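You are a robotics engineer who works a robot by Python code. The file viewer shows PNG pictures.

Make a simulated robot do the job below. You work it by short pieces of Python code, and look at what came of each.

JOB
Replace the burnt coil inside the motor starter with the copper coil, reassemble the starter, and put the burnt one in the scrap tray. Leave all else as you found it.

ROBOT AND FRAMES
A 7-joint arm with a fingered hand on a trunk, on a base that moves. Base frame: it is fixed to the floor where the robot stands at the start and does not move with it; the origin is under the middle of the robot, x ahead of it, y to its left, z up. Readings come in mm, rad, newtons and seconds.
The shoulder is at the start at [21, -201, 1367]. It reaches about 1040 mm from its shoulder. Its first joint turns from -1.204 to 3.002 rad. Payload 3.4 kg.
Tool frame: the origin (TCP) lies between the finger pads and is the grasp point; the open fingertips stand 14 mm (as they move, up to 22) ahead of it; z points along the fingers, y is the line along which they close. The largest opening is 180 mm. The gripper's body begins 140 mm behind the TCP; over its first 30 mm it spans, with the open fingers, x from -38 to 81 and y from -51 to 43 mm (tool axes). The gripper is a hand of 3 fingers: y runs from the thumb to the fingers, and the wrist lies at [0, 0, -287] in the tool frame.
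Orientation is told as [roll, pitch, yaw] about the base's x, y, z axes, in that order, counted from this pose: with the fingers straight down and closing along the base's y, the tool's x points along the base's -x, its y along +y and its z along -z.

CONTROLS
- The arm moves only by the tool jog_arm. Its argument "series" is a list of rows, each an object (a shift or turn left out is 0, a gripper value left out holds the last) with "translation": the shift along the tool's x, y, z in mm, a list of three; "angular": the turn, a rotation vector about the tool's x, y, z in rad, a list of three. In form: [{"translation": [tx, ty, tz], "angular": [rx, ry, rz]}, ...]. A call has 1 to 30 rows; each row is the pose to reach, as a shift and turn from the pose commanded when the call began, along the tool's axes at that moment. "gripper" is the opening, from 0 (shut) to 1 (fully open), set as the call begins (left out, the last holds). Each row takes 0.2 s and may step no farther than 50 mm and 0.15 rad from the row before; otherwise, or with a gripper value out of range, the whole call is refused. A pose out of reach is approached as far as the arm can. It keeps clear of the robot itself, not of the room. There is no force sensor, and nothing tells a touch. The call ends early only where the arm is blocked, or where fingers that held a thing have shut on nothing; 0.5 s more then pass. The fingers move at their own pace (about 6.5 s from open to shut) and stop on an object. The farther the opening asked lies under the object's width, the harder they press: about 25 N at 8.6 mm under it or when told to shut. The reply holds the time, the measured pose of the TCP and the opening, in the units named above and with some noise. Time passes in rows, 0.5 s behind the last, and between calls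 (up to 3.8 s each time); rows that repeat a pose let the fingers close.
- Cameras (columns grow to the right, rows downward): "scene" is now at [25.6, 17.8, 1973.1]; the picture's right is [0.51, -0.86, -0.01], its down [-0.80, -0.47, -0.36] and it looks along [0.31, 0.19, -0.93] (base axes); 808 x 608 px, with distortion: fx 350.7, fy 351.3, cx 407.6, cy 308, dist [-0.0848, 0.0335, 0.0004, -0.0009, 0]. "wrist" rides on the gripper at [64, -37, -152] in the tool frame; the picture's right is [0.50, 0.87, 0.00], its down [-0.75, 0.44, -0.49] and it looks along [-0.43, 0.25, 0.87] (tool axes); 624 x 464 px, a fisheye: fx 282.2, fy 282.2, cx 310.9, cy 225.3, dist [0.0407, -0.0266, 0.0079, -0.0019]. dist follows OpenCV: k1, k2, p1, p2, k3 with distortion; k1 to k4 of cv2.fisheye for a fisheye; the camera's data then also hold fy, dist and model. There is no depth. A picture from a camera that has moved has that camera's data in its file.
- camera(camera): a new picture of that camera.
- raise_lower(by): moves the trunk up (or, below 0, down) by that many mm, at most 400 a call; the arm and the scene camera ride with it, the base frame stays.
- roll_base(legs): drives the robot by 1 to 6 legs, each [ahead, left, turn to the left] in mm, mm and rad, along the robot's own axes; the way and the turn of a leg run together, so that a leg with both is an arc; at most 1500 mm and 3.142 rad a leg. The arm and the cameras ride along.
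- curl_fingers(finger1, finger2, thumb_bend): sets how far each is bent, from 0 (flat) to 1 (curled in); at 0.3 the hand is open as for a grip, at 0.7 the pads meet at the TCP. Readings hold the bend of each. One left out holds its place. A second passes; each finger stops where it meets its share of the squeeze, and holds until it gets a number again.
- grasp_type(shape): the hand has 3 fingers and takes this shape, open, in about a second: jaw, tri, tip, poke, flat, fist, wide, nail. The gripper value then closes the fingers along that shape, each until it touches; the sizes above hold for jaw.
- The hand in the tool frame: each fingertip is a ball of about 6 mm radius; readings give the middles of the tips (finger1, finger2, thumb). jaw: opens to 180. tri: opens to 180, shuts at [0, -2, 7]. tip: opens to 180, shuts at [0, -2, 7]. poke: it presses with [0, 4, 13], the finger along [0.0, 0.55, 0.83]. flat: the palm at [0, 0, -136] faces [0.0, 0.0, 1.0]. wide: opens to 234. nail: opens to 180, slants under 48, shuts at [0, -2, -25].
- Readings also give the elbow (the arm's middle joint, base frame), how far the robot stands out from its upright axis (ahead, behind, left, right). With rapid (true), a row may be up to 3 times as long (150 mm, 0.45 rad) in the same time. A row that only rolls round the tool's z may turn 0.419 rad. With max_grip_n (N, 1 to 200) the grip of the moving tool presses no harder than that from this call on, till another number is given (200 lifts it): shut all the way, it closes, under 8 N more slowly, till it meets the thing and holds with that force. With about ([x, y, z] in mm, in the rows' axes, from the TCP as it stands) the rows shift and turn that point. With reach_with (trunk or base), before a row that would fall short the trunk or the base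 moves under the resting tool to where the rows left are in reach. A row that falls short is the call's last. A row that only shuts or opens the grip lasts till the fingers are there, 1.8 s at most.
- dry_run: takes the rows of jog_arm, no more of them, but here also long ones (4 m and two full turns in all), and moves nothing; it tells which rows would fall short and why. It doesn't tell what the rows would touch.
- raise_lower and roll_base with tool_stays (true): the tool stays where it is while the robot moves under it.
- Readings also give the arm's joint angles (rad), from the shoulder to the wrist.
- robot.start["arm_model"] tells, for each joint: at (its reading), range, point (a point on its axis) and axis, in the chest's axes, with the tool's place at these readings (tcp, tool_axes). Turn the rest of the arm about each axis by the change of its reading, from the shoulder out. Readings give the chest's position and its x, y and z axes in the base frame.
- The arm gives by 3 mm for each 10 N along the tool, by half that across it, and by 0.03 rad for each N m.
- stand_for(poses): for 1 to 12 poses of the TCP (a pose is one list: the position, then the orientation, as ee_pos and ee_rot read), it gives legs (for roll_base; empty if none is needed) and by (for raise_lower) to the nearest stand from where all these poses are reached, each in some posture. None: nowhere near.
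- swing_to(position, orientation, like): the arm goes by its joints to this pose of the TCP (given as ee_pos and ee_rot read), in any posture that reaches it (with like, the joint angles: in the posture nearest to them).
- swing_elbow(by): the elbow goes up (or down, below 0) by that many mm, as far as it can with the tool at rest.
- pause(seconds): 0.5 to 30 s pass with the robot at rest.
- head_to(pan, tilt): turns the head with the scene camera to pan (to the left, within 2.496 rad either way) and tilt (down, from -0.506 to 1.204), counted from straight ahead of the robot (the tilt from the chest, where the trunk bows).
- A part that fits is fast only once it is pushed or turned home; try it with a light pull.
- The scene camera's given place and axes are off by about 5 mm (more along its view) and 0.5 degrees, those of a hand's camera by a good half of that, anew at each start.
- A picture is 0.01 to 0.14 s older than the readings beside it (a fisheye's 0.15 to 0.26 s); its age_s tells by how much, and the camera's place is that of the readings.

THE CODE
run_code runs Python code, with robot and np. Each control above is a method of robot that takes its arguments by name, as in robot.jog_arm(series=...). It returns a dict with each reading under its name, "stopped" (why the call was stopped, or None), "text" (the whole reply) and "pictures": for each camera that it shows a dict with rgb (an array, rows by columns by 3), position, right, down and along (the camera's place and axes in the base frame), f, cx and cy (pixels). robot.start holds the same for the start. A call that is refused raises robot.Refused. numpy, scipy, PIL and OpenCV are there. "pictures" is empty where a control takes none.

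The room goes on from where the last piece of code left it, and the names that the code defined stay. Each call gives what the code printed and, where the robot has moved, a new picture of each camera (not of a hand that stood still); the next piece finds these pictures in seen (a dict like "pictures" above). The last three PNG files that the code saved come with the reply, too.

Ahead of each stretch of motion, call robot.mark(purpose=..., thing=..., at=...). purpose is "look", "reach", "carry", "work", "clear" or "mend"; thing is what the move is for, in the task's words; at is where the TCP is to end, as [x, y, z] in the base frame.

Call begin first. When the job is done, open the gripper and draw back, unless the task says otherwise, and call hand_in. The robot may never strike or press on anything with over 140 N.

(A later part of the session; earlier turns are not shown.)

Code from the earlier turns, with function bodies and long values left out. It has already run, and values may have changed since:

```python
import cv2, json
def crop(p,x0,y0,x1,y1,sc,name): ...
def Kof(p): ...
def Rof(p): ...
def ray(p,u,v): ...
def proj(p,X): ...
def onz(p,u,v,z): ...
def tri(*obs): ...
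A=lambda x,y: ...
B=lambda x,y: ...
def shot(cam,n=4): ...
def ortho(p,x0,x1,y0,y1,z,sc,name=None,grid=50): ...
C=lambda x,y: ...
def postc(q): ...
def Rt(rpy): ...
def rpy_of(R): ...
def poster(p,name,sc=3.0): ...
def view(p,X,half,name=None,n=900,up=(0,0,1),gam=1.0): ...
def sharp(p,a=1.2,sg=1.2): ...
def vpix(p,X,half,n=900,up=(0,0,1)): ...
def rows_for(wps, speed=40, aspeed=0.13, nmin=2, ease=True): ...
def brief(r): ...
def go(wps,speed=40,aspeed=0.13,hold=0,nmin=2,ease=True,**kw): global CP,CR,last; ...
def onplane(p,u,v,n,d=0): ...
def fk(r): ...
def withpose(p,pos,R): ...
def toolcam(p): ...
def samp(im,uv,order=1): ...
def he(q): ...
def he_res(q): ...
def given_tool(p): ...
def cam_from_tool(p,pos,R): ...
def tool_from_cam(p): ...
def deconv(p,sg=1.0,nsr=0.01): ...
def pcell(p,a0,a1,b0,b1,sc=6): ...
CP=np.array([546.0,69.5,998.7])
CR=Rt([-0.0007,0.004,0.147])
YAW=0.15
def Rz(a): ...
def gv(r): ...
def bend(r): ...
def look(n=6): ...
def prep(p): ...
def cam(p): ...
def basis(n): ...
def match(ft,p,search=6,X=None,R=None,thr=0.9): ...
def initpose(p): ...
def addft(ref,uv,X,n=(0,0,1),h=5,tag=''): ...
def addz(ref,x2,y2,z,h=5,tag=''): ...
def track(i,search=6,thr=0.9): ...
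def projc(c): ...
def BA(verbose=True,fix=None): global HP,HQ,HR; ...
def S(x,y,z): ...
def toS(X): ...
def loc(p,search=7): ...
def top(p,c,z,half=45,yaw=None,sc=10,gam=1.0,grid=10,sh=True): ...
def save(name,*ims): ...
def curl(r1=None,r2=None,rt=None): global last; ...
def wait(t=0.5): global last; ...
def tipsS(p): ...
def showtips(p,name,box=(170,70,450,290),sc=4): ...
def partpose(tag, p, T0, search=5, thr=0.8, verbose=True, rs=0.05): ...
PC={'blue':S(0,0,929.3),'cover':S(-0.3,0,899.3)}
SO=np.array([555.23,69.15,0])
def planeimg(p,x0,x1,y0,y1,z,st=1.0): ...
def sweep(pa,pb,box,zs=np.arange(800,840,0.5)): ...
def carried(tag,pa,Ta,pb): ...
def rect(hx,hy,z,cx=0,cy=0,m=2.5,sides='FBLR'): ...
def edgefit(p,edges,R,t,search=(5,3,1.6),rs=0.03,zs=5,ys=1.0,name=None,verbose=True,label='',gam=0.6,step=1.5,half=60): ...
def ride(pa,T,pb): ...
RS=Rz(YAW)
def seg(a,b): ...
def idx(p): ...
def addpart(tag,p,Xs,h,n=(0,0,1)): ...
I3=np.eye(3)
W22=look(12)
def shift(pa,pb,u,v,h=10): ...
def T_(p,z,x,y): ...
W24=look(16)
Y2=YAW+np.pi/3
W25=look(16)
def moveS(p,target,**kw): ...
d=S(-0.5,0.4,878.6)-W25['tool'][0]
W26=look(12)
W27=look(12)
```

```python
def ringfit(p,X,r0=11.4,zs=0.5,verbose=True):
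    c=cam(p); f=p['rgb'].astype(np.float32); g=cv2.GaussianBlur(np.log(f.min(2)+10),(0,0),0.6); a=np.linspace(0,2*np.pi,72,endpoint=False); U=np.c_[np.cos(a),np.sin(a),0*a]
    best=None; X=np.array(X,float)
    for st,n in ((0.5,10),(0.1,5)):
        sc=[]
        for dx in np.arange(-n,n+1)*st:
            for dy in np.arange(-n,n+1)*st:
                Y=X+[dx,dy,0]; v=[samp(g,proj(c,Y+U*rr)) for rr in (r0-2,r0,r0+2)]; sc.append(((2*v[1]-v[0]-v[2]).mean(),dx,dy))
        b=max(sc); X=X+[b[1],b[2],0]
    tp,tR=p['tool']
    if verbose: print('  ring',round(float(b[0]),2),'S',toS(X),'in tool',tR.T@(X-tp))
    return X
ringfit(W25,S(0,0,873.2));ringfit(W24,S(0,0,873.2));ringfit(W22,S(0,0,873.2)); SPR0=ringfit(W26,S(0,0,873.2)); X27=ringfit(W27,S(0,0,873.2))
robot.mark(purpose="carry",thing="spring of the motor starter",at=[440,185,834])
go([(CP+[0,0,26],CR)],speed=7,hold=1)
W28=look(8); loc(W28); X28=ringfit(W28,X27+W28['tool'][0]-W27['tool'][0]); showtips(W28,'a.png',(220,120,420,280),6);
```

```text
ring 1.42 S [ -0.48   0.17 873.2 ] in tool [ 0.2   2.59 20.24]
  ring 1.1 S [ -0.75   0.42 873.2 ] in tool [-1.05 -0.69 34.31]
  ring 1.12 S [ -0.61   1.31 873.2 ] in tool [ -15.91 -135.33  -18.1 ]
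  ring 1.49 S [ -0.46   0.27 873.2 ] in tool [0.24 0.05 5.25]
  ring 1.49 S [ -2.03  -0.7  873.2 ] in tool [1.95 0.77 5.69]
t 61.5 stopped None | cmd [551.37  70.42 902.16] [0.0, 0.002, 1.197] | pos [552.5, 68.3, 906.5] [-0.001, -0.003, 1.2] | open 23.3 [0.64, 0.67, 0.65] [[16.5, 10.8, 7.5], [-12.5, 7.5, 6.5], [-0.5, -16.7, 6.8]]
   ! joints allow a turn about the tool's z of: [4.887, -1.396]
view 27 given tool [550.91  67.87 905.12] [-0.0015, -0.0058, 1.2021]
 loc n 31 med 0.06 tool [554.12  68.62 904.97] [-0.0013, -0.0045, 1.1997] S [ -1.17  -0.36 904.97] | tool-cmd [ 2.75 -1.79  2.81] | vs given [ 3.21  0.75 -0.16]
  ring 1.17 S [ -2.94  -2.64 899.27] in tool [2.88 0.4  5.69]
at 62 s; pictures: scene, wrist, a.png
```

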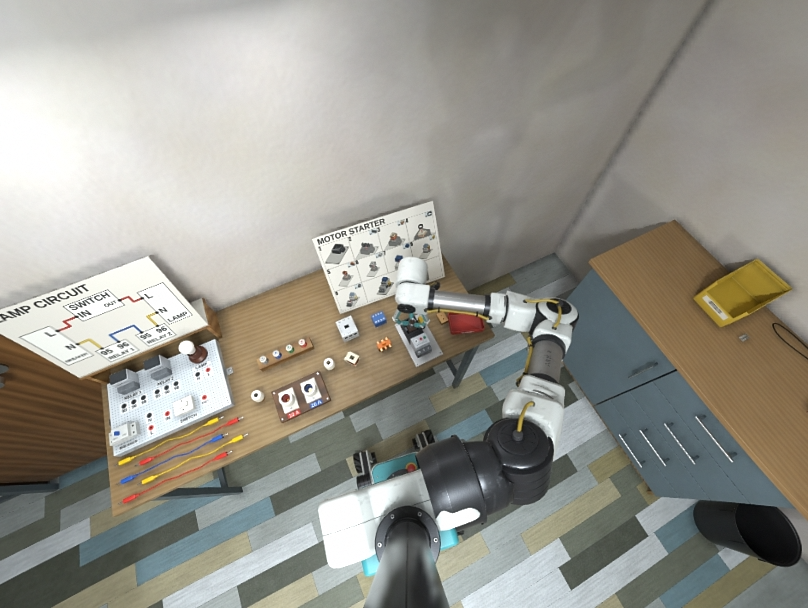

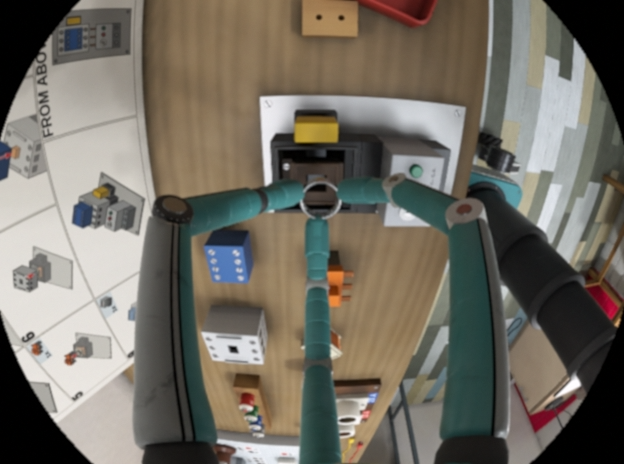

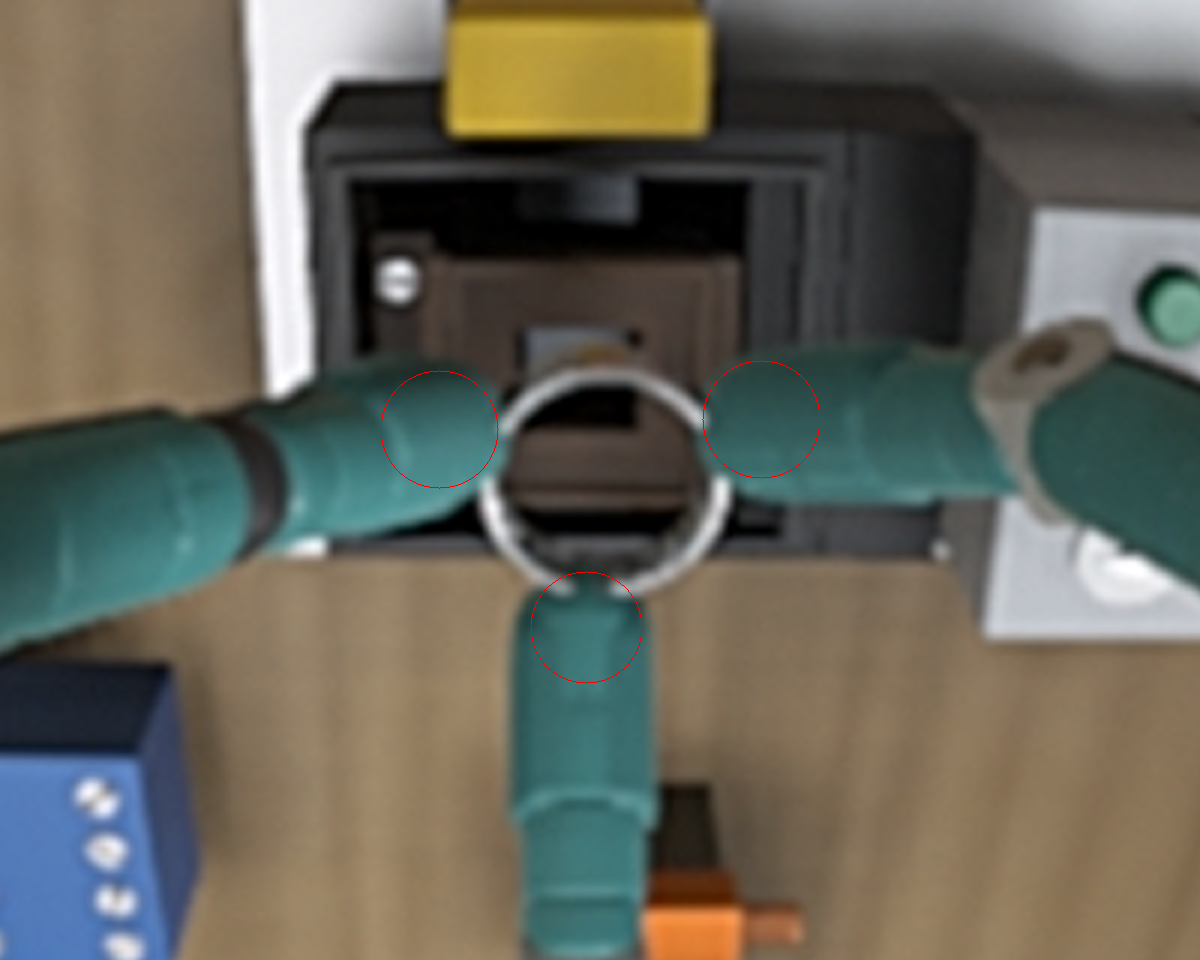

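```python
O2=np.array([2.5,-0.8,3.0])
go([(S(55,-45,900)-O2,CR),(S(72,-60,875)-O2,CR),(S(72,-60,841)-O2,CR)],speed=22,hold=0)
W29=look(8); loc(W29)
go([(S(72,-60,833.6)-O2,CR)],speed=3,hold=2)
W30=look(8); loc(W30); X30=ringfit(W30,S(70,-62,828.2))
save('a.png',showtips(W29,None,(250,140,390,260),5),showtips(W30,None,(250,140,390,260),5))
```

```text
t 63.5 stopped None | cmd [632.89  21.38 838.  ] [0.0, 0.002, 1.197] | pos [634.8, 19.8, 840.5] [0.001, -0.003, 1.201] | open 23.2 [0.64, 0.67, 0.65] [[16.5, 10.8, 7.5], [-12.5, 7.5, 6.5], [-0.5, -16.7, 6.8]]
   ! joints allow a turn about the tool's z of: [6.109, -1.047]
view 28 given tool [633.75  21.27 840.38] [0.0001, -0.0059, 1.2014]
 loc n 16 med 0.08 tool [636.99  19.51 845.22] [0.0035, -0.0043, 1.2006] S [ 73.43 -61.3  845.22] | tool-cmd [ 4.1  -1.87  7.22] | vs given [ 3.24 -1.76  4.84]
t 64.8 stopped None | cmd [632.89  21.38 830.6 ] [0.0, 0.002, 1.197] | pos [633.1, 19.4, 833.2] [-0.001, -0.003, 1.2] | open 24.0 [0.64, 0.67, 0.65] [[16.5, 12.4, 7.5], [-12.5, 7.5, 6.5], [-0.7, -15.5, 5.6]]
   ! joints allow a turn about the tool's z of: [6.109, -1.047]
view 29 given tool [633.49  20.67 833.13] [-0.0047, -0.0062, 1.2008]
 loc n 14 med 0.1 tool [636.7   19.43 833.34] [-0.0005, -0.0044, 1.1997] S [ 73.12 -61.34 833.34] | tool-cmd [ 3.81 -1.96  2.74] | vs given [ 3.21 -1.24  0.21]
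  ring 1.02 S [ 70.64 -63.11 828.2 ] in tool [2.79 1.28 5.13]
at 65 s; pictures: scene, wrist, a.png
```

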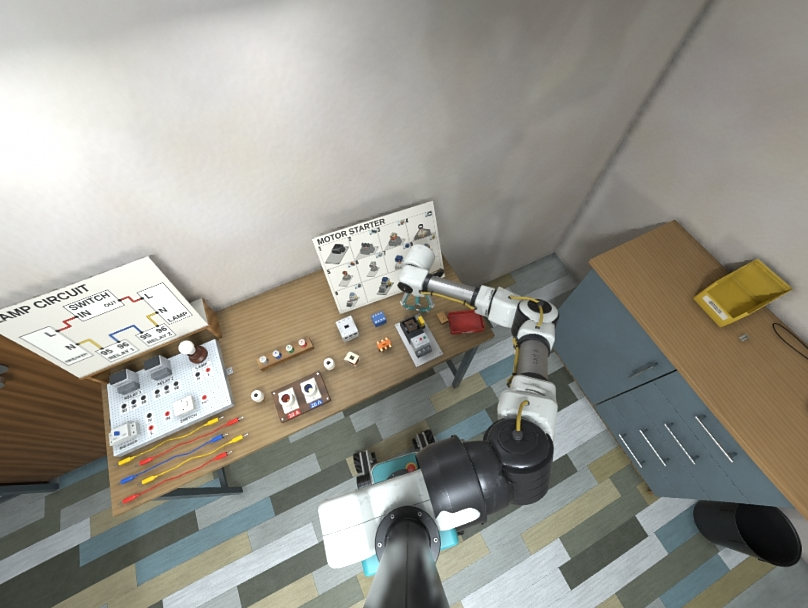

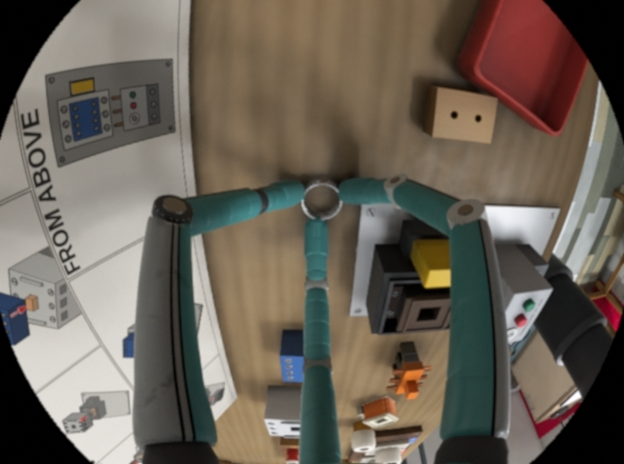

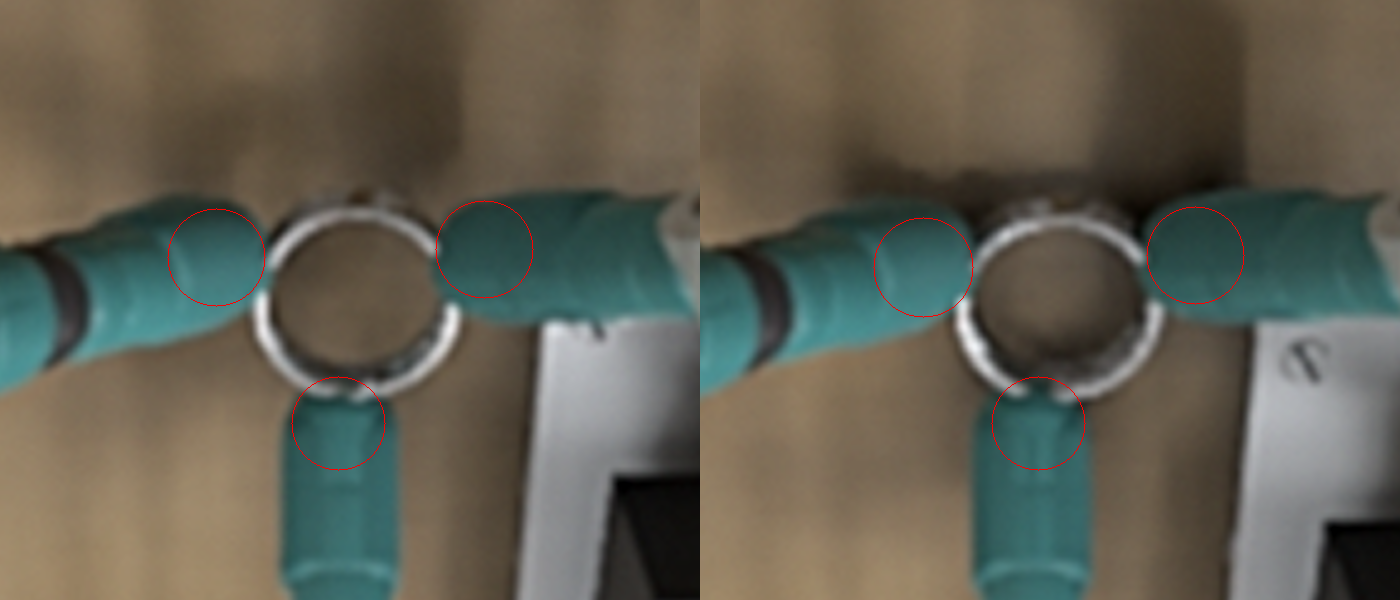

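```python
robot.mark(purpose="clear",thing="spring of the motor starter",at=S(72,-60,880).tolist())
SPRPARK=(CP.copy(),CR.copy())
curl(31,24,31)
robot.mark(purpose="reach",thing="burnt coil",at=S(0,3.5,871).tolist())
O2=np.array([3.2,-1.2,2.8])
go([(CP+[0,0,45],CR),(S(52,-42,902)-O2,CR),(S(0,3.5,900)-O2,CR),(S(0,3.5,884)-O2,CR)],speed=20,hold=3,max_grip_n=10)
W31=look(20); loc(W31); print(tipsS(W31)); ringfit(W31,X30)
save('a.png',top(W31,SO,863.3,35,sc=10,gam=.45),top(W31,SO,857.7,35,sc=10,gam=.45))
save('b.png',top(W30,SO,863.3,35,sc=10,gam=.45),top(W30,SO,857.7,35,sc=10,gam=.45))
```

```text
t 66.2 stopped None | cmd [632.89  21.38 830.6 ] [0.0, 0.002, 1.197] | pos [633.2, 19.9, 833.7] [-0.001, -0.001, 1.2] | open 41.6 [0.58, 0.62, 0.59] [[29.8, 17.3, 6.5], [-21.1, 12.5, 7.4], [0.1, -31.4, 7.0]]
t 68.9 stopped None | cmd [551.51  73.81 881.2 ] [0.0, 0.002, 1.197] | pos [553.6, 72.3, 884.5] [-0.001, -0.003, 1.2] | open 43.3 [0.58, 0.62, 0.58] [[28.4, 17.9, 6.6], [-21.1, 12.5, 7.4], [-0.6, -32.4, 7.5]]
   ! joints allow a turn about the tool's z of: [5.061, -1.396]
view 30 given tool [552.69  72.01 884.48] [-0.0024, -0.0042, 1.2004]
 loc n 21 med 0.06 tool [554.83  72.91 883.4 ] [-0.0028, -0.0033, 1.1988] S [  0.17   3.77 883.4 ] | tool-cmd [ 3.33 -0.9   2.2 ] | vs given [ 2.15  0.9  -1.09]
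[[-29.48 -11.91 876.65]
 [ -0.11  28.31 876.03]
 [ 28.58 -11.85 875.99]]
  ring 0.84 S [ 69.66 -62.25 828.2 ] in tool [ 22.77 -93.    55.38]
at 69 s; pictures: scene, wrist, a.png, b.png
```

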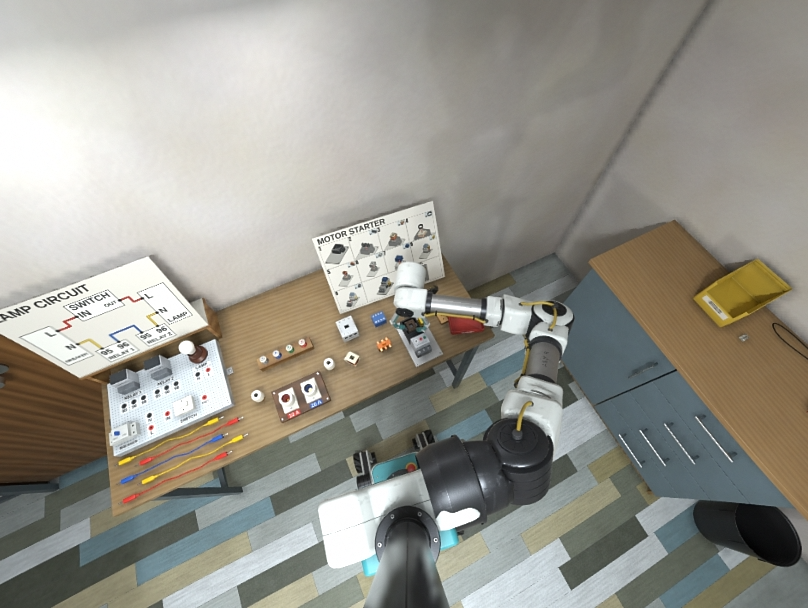

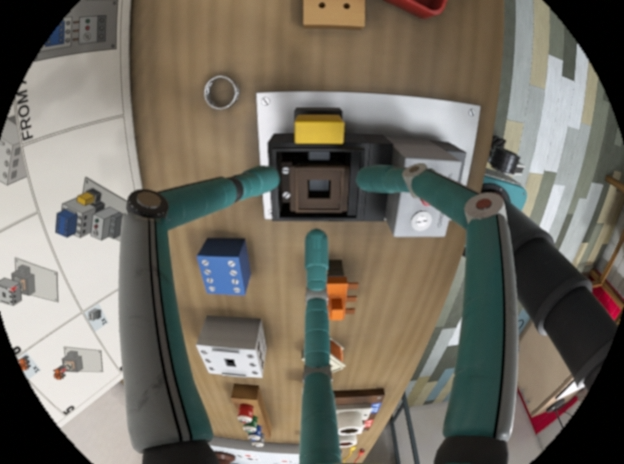

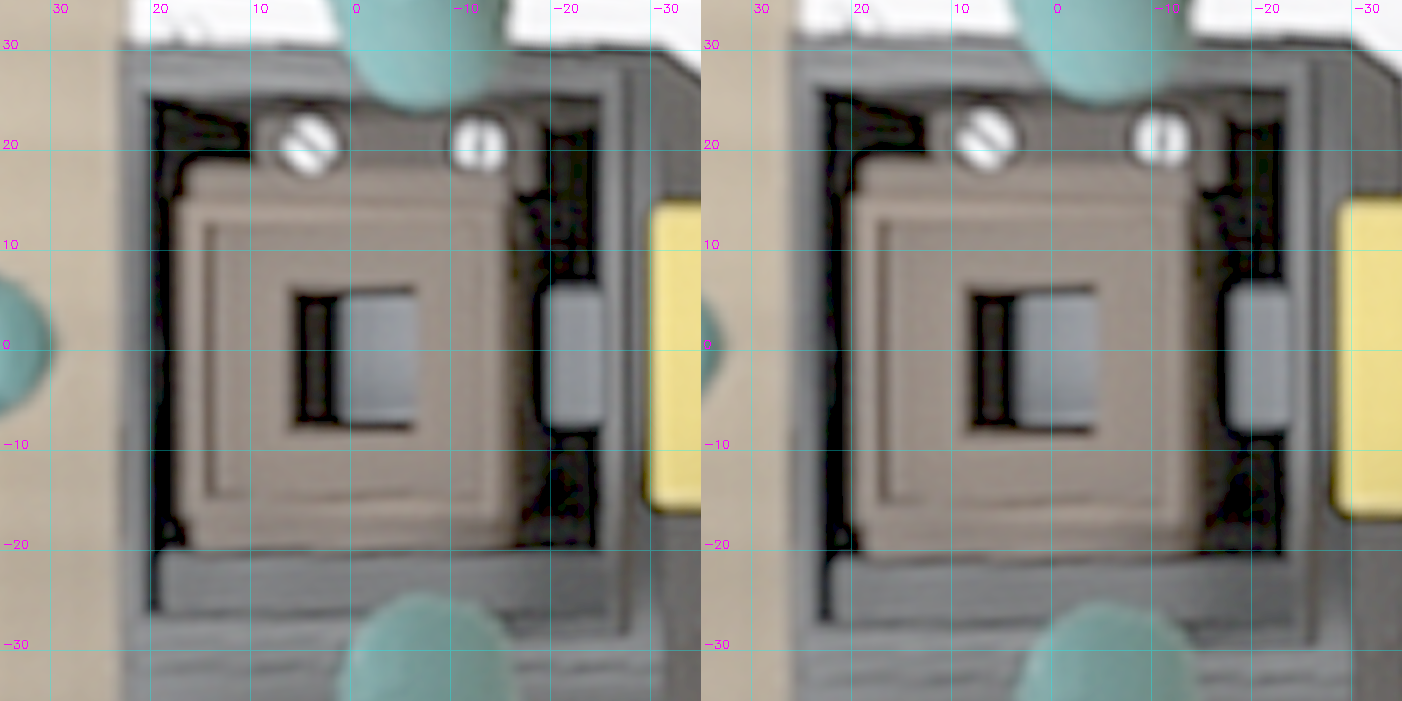

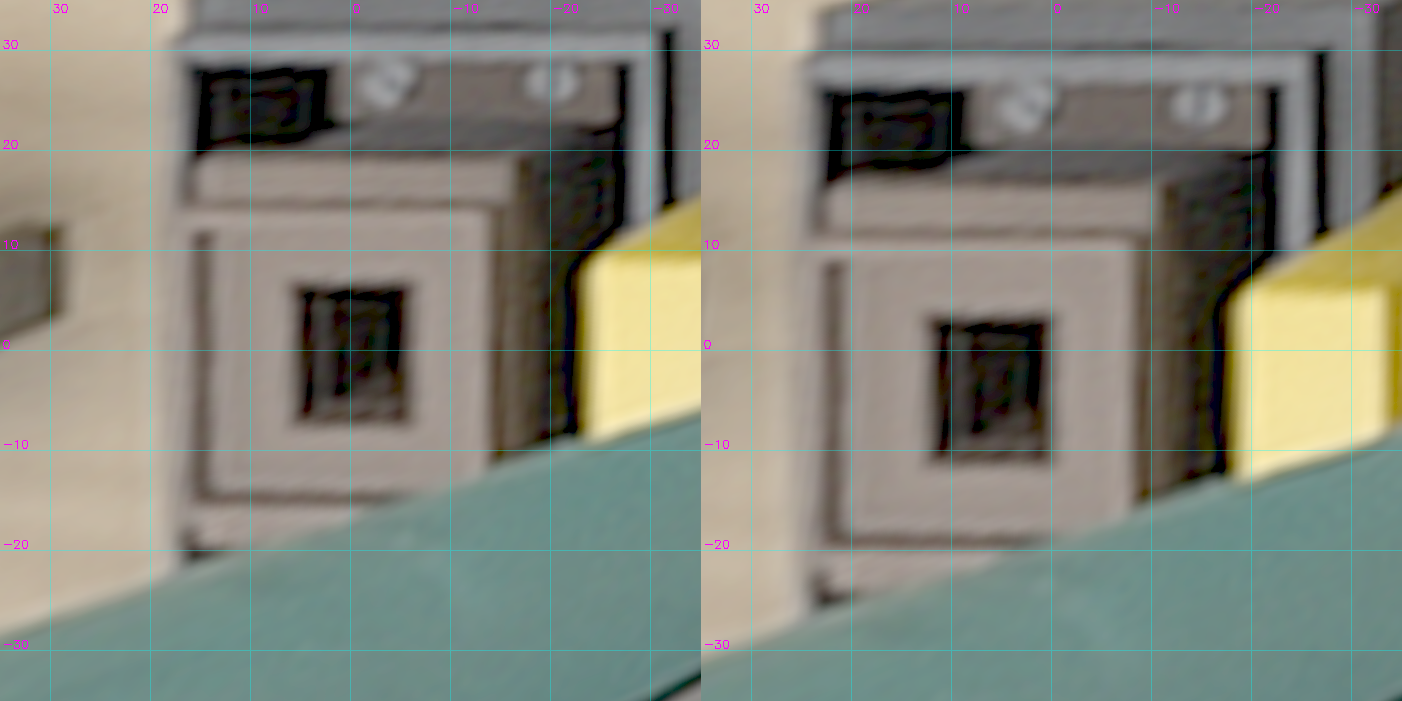

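```python
E_COIL=rect(7.1,6.5,0,m=1.5)+rect(19.5,16.2,0,m=2,sides='FB')+[seg((-14,16.2,2),(14,16.2,2))]
COIL0=edgefit(W31,E_COIL,RS,S(-0.6,0,863.3),search=(2.5,1.6,1.6),rs=.003,zs=.2,label='burnt',gam=.45)
PC['burnt']=S(-0.6,0,863.3)
addpart('burnt',W31,[S(-0.6+a*7.1,b*6.5,863.3) for a in(-1,1) for b in(-1,1)],4)
addpart('burnt',W31,[S(-0.6+a*15,15,864.5) for a in(-1,1)],4)
addpart('burnt',W31,[S(21.5,8.5,853.5)],4)
go([(CP+S(-0.3,3.4,870.0)-W31['tool'][0],CR)],speed=3,hold=3)
W32=look(12); loc(W32); print(tipsS(W32)); showtips(W32,'a.png',(220,120,420,280),6);
```

```text
burnt n 71 / 80 mad 0.39 S [ -0.88   0.25 863.24] rot(S) [0.0, -0.001, -0.027] | in tool [ 3.65 -0.8  20.14]
t 70.8 stopped None | cmd [551.1   73.37 867.8 ] [0.0, 0.002, 1.197] | pos [551.8, 72.0, 874.3] [-0.001, 0.0, 1.201] | open 43.3 [0.58, 0.62, 0.58] [[28.5, 17.1, 6.3], [-21.1, 12.5, 7.4], [-0.2, -34.4, 6.5]]
   ! joints allow a turn about the tool's z of: [5.061, -1.396]
view 31 given tool [551.68  73.77 873.83] [-0.002, -0.0015, 1.1991]
 loc n 21 med 0.1 tool [553.98  72.97 872.95] [-0.0024, 0.0001, 1.1984] S [ -0.66   3.96 872.95] | tool-cmd [ 2.88 -0.4   5.14] | vs given [ 2.3  -0.8  -0.88]
[[-29.69 -12.21 866.61]
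 [ -0.95  28.48 865.52]
 [ 29.26 -13.04 866.53]]
at 71 s; pictures: scene, wrist, a.png
```

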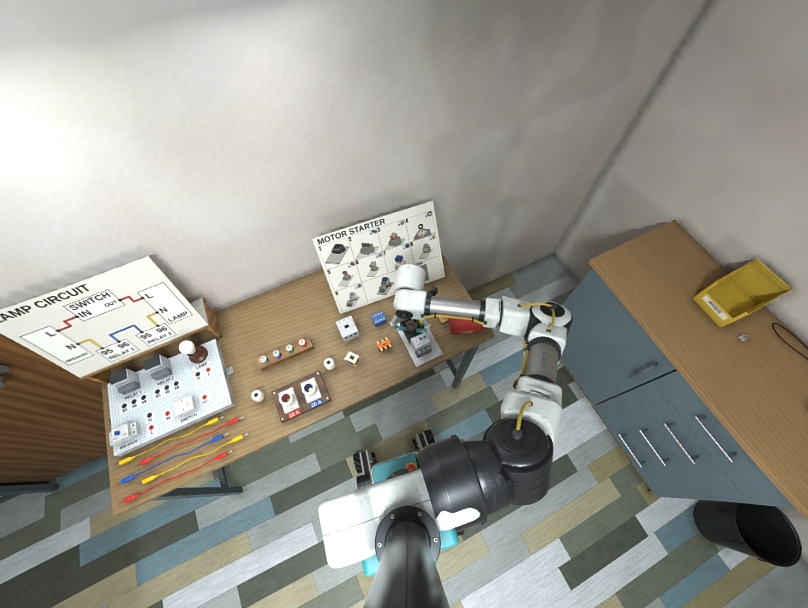

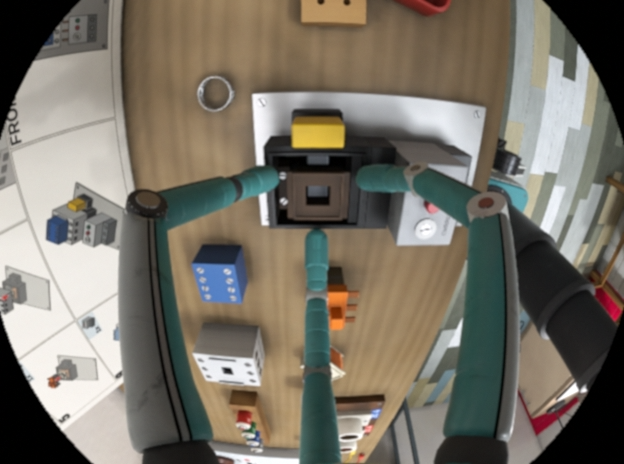

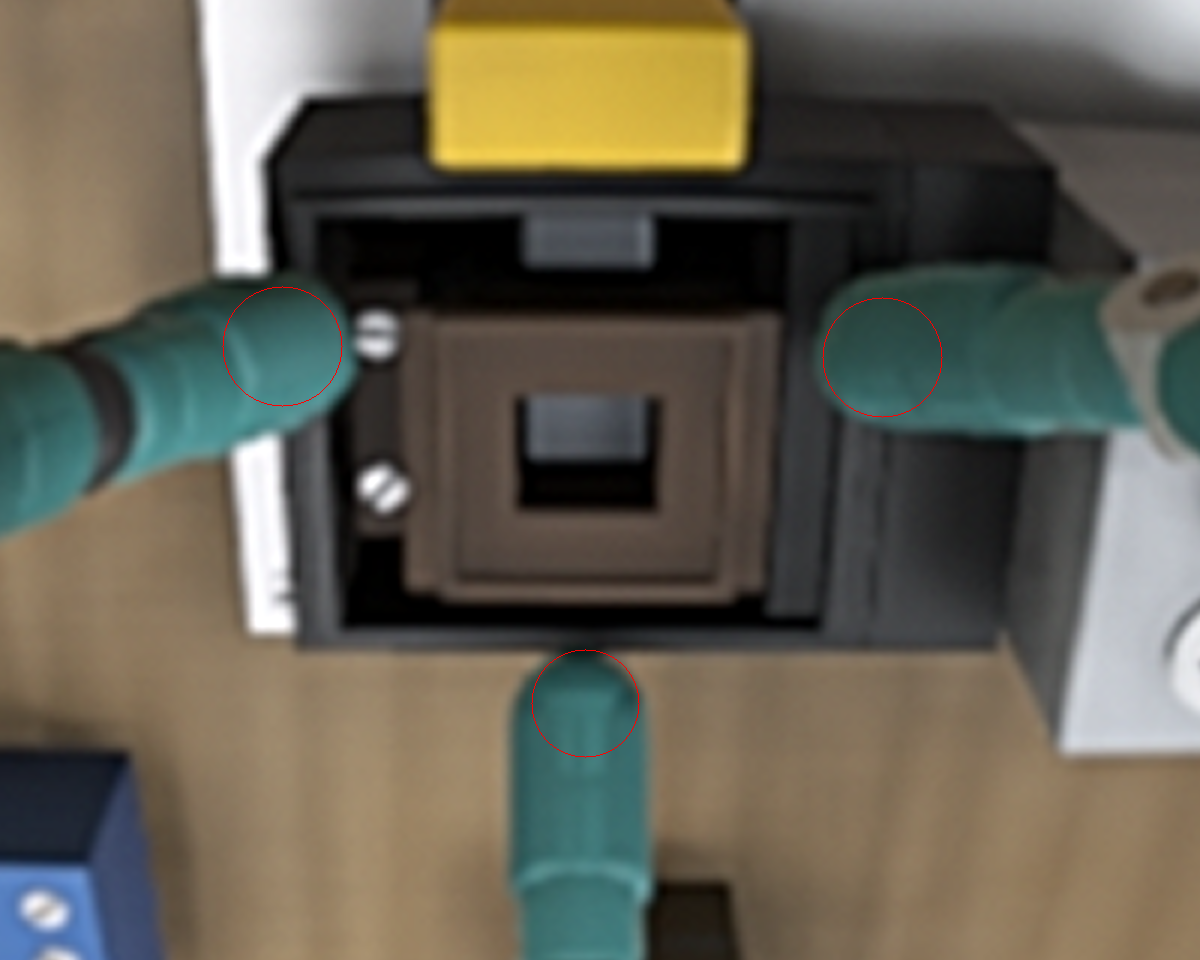

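```python
go([(CP+[0,0,1.3],CR)],nmin=1,max_grip_n=16)
curl(24,13.5,24)
wait(0.5)
W33=look(12); loc(W33); print(tipsS(W33)); showtips(W33,'a.png',(220,120,420,280),6);
Tb=partpose('burnt',W32,(I3,np.zeros(3)),thr=.7,rs=.01);Tb=partpose('burnt',W33,(I3,np.zeros(3)),thr=.7,rs=.01)
```

```text
t 71.8 stopped None | cmd [551.1   73.37 869.1 ] [0.0, 0.002, 1.197] | pos [551.3, 72.4, 874.7] [-0.002, 0.0, 1.199] | open 41.4 [0.58, 0.62, 0.58] [[28.5, 15.6, 6.6], [-21.1, 12.5, 7.4], [0.5, -32.2, 6.7]]
   ! joints allow a turn about the tool's z of: [5.061, -1.396]
t 73.2 stopped None | cmd [551.1   73.37 869.1 ] [0.0, 0.002, 1.197] | pos [552.3, 74.3, 874.5] [-0.003, -0.004, 1.202] | open 27.3 [0.61, 0.67, 0.61] [[22.4, 10.7, 8.8], [-13.2, 6.0, 6.3], [-0.1, -24.1, 5.4]]
t 73.7 stopped None | cmd [551.1   73.37 869.1 ] [0.0, 0.002, 1.197] | pos [553.6, 73.9, 873.8] [-0.005, -0.006, 1.202] | open 28.6 [0.63, 0.65, 0.62] [[18.4, 15.5, 6.3], [-14.4, 9.1, 7.1], [-0.2, -25.4, 7.2]]
view 32 given tool [552.49  75.5  874.74] [-0.0073, -0.0062, 1.2032]
 loc n 22 med 0.08 tool [554.97  74.15 873.7 ] [-0.0065, -0.0038, 1.2003] S [  0.49   4.99 873.7 ] | tool-cmd [3.87 0.78 4.6 ] | vs given [ 2.48 -1.35 -1.03]
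[[-22.06  -3.27 867.23]
 [ -0.19  22.01 866.6 ]
 [ 22.68  -7.47 866.67]]
  burnt n 7 rms 0.13 S [ -0.54   0.51 862.63] rot(S) [-0.003, 0.001, -0.005] | in tool [ 2.93 -1.81 10.32]
  burnt n 4 rms 0.24 S [  2.6    2.19 859.45] rot(S) [0.002, -0.007, -0.067] | in tool [ 1.43 -3.12 14.27]
at 74 s; pictures: scene, wrist, a.png
```

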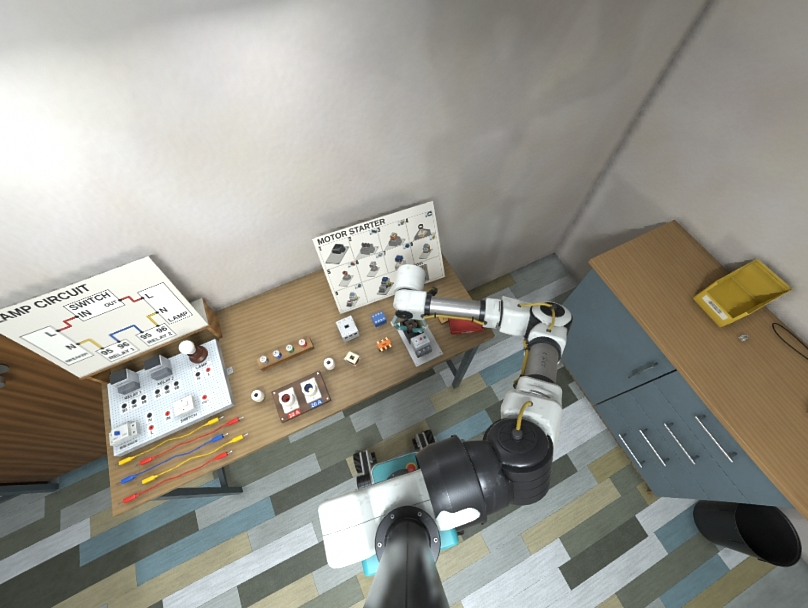

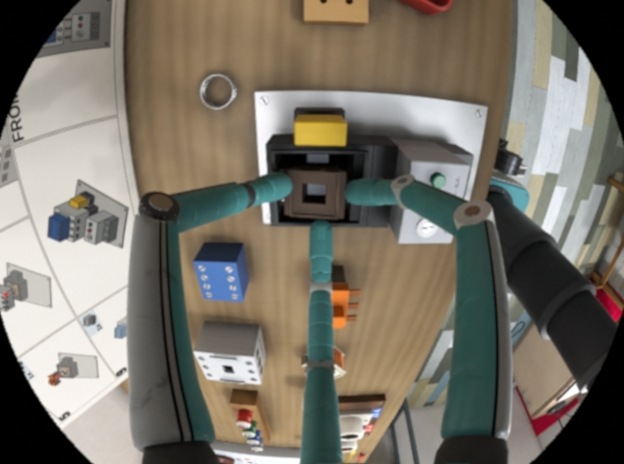

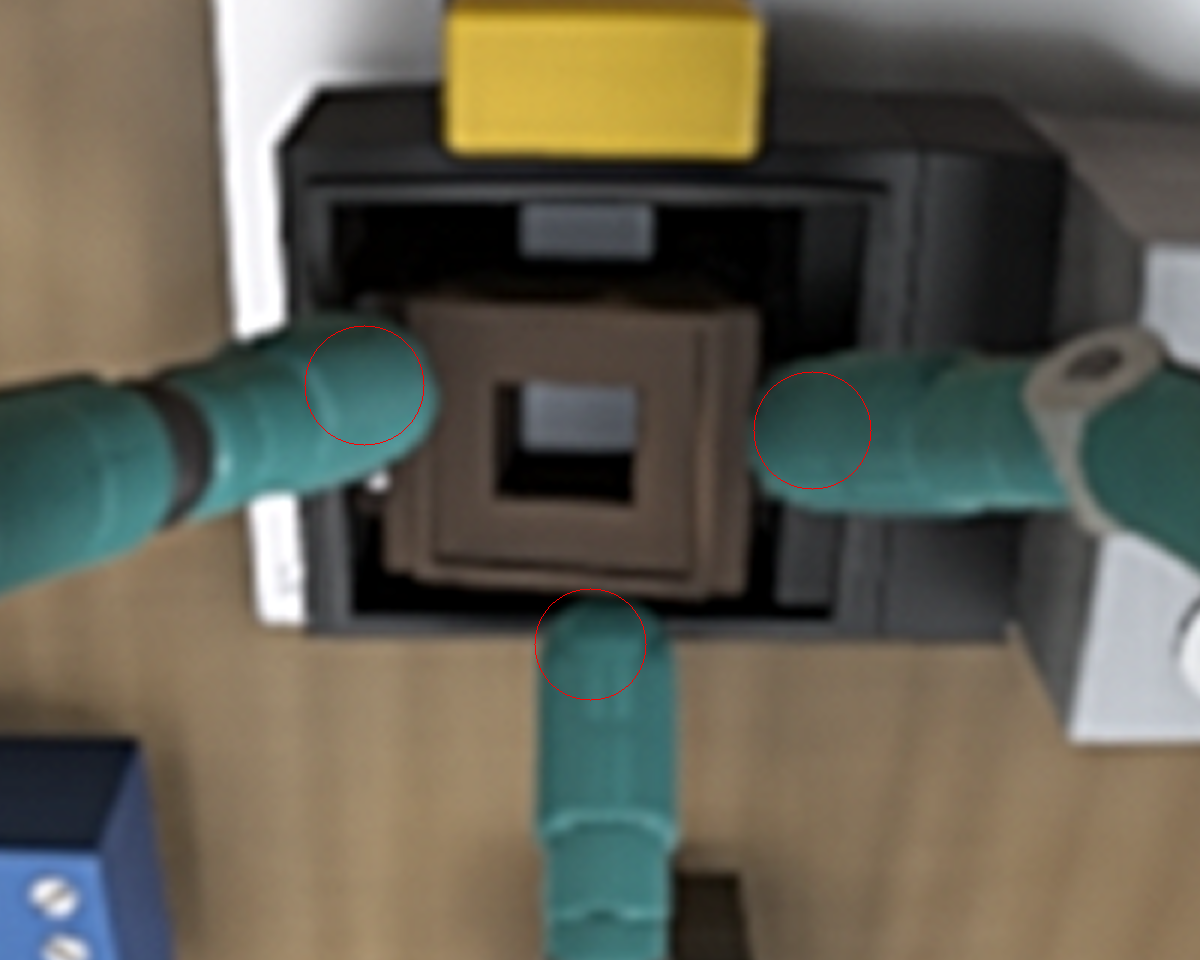

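```python
robot.mark(purpose="mend",thing="burnt coil",at=S(0,0,905).tolist())
curl(32,24,32)
Y3=Y2+np.radians(10)
go([(CP+[0,0,14],CR),(S(-0.5,0,906)-O2,[0,0.004,Y3])],speed=12)
last=robot.grasp_type(shape='nail'); brief(last)
go([(CP,CR)],nmin=1,hold=3,gripper=54/180,max_grip_n=8)
W34=look(12); loc(W34); print(tipsS(W34)); showtips(W34,'a.png',(0,0,624,464),2);
Tb=partpose('burnt',W34,(I3,np.zeros(3)),thr=.7,rs=.01)
```

```text
t 75.1 stopped None | cmd [551.1   73.37 869.1 ] [0.0, 0.002, 1.197] | pos [553.6, 72.3, 872.3] [-0.002, -0.002, 1.2] | open 45.8 [0.58, 0.62, 0.58] [[28.4, 19.7, 6.9], [-21.6, 11.8, 7.2], [0.9, -34.4, 8.2]]
t 76.5 stopped None | cmd [551.54  70.28 903.2 ] [0.0, 0.004, 1.372] | pos [552.9, 68.0, 906.4] [0.002, 0.006, 1.38] | open 43.0 [0.58, 0.62, 0.58] [[29.4, 16.9, 6.6], [-21.6, 11.8, 7.2], [0.4, -32.2, 7.4]]
   ! joints allow a turn about the tool's z of: [5.061, -1.222]
t 77.4 stopped None | cmd [551.54  70.28 903.2 ] [0.0, 0.004, 1.372] | pos [552.9, 68.2, 906.6] [0.002, 0.006, 1.378] | open 179.2 [0.3, 0.31, 0.3] [[82.9, 47.6, 8.6], [-81.3, 46.4, 7.5], [0.0, -95.9, 7.8]]
t 80.3 stopped None | cmd [551.54  70.28 903.2 ] [0.0, 0.004, 1.372] | pos [552.9, 68.2, 906.6] [0.002, 0.006, 1.378] | open 54.1 [0.61, 0.61, 0.48] [[28.0, 16.0, -16.0], [-29.5, 16.9, -16.0], [0.0, -33.4, -16.8]]
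   ! joints allow a turn about the tool's z of: [5.061, -1.222]
view 33 given tool [552.86  68.31 905.19] [-0.0038, 0.0058, 1.3781]
 loc n 22 med 0.07 tool [554.63  69.03 906.35] [-0.0001, 0.0048, 1.3774] S [ -0.61  -0.03 906.35] | tool-cmd [ 3.09 -1.25  3.15] | vs given [1.77 0.71 1.16]
[[-25.08 -20.94 922.48]
 [ -6.57  33.51 922.2 ]
 [ 30.86 -11.2  923.15]]
  burnt n 4 rms 0.17 S [ -0.68   0.92 861.29] rot(S) [0.005, 0.003, -0.002] | in tool [-1.09  0.39 45.05]
at 80 s; pictures: scene, wrist, a.png
```

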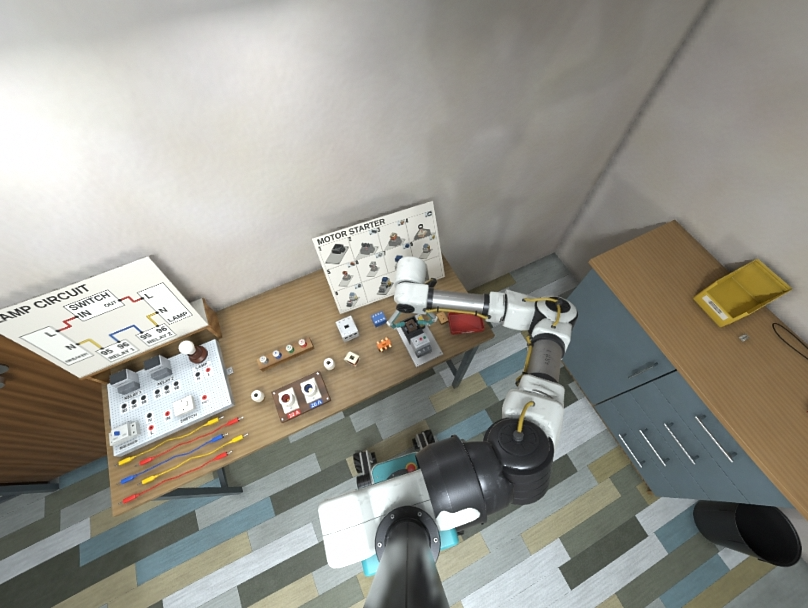

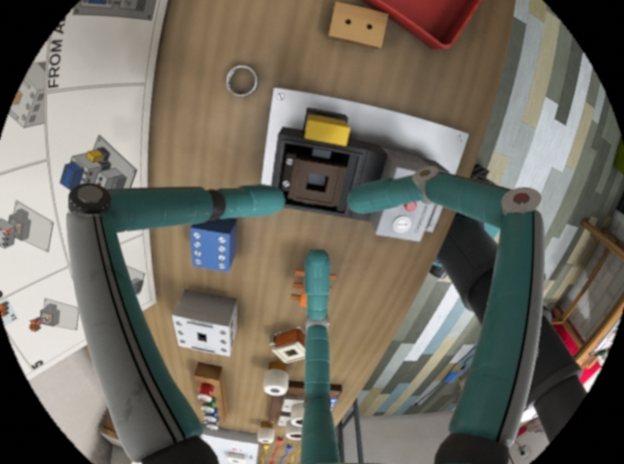

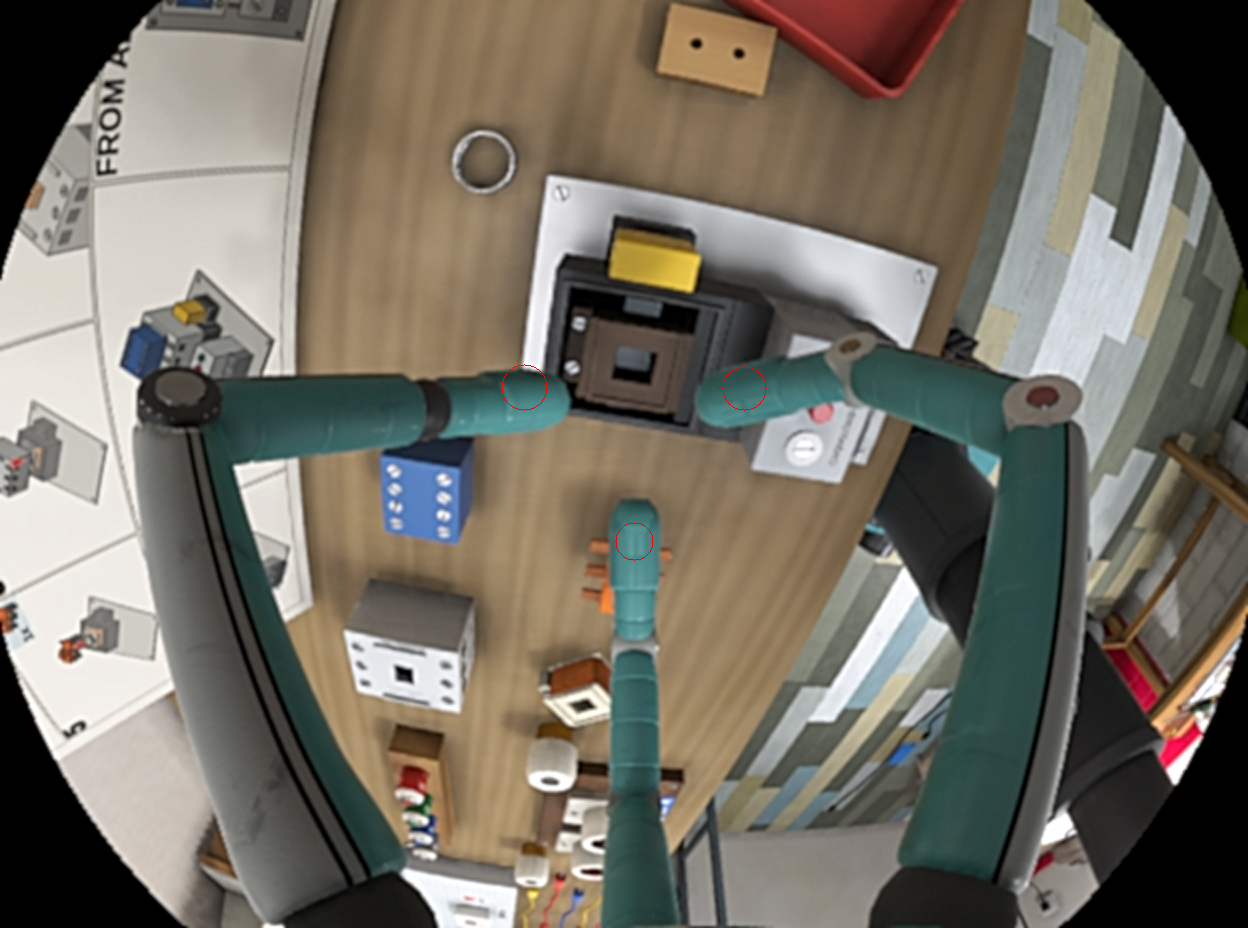

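```python
wait(0.5)
W35=look(16); loc(W35); print(tipsS(W35)); showtips(W35,'a.png',(170,130,470,350),4);
c=toolcam(W35)
def fplane(p,ang,r0=0,r1=100,z0=-90,z1=20,sc=6):
    e=np.array([np.cos(ang),np.sin(ang),0]); Rr,Z=np.meshgrid(np.arange(r0,r1,1/sc),np.arange(z0,z1,1/sc))
    uv=proj(toolcam(p),Rr.ravel()[:,None]*e+Z.ravel()[:,None]*[0,0,1]).astype(np.float32)
    im=cv2.remap(sharp(p)['rgb'],uv[:,0].reshape(Z.shape),uv[:,1].reshape(Z.shape),cv2.INTER_CUBIC); im=(255*(im/255.)**.7).astype(np.uint8); ov=im.copy()
    for g in range(r0,r1,10): cv2.line(ov,((g-r0)*sc,0),((g-r0)*sc,2000),(255,255,0),1)
    for g in range(z0,z1,10): cv2.line(ov,(0,(g-z0)*sc),(2000,(g-z0)*sc),(255,255,0),1)
    im=cv2.addWeighted(im,.7,ov,.3,0)
    for g in range(r0,r1,10): cv2.putText(im,str(g),((g-r0)*sc+2,12),0,.4,(255,0,255),1)
    for g in range(z0,z1,10): cv2.putText(im,str(g),(2,(g-z0)*sc-2),0,.4,(255,0,255),1)
    t=max(p['tips'],key=lambda t:np.dot(t,e)); cv2.circle(im,(int((np.dot(t,e)-r0)*sc),int((t[2]-z0)*sc)),3,(255,0,0),-1)
    return im
save('b.png',fplane(W35,-np.pi/2),fplane(W31,-np.pi/2))
```

```text
t 80.8 stopped None | cmd [551.54  70.28 903.2 ] [0.0, 0.004, 1.372] | pos [552.9, 68.2, 906.5] [0.002, 0.006, 1.378] | open 54.1 [0.61, 0.61, 0.48] [[28.6, 15.8, -15.6], [-29.5, 16.9, -16.0], [0.3, -34.5, -17.0]]
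view 34 given tool [552.85  68.31 905.19] [-0.0038, 0.0058, 1.3782]
 loc n 20 med 0.08 tool [554.67  69.15 906.43] [0.0001, 0.0056, 1.3769] S [ -0.56   0.09 906.43] | tool-cmd [ 3.13 -1.12  3.23] | vs given [1.81 0.84 1.24]
[[-25.04 -21.43 922.19]
 [ -6.49  33.64 922.26]
 [ 31.85 -11.74 923.43]]
at 81 s; pictures: scene, wrist, a.png, b.png
```

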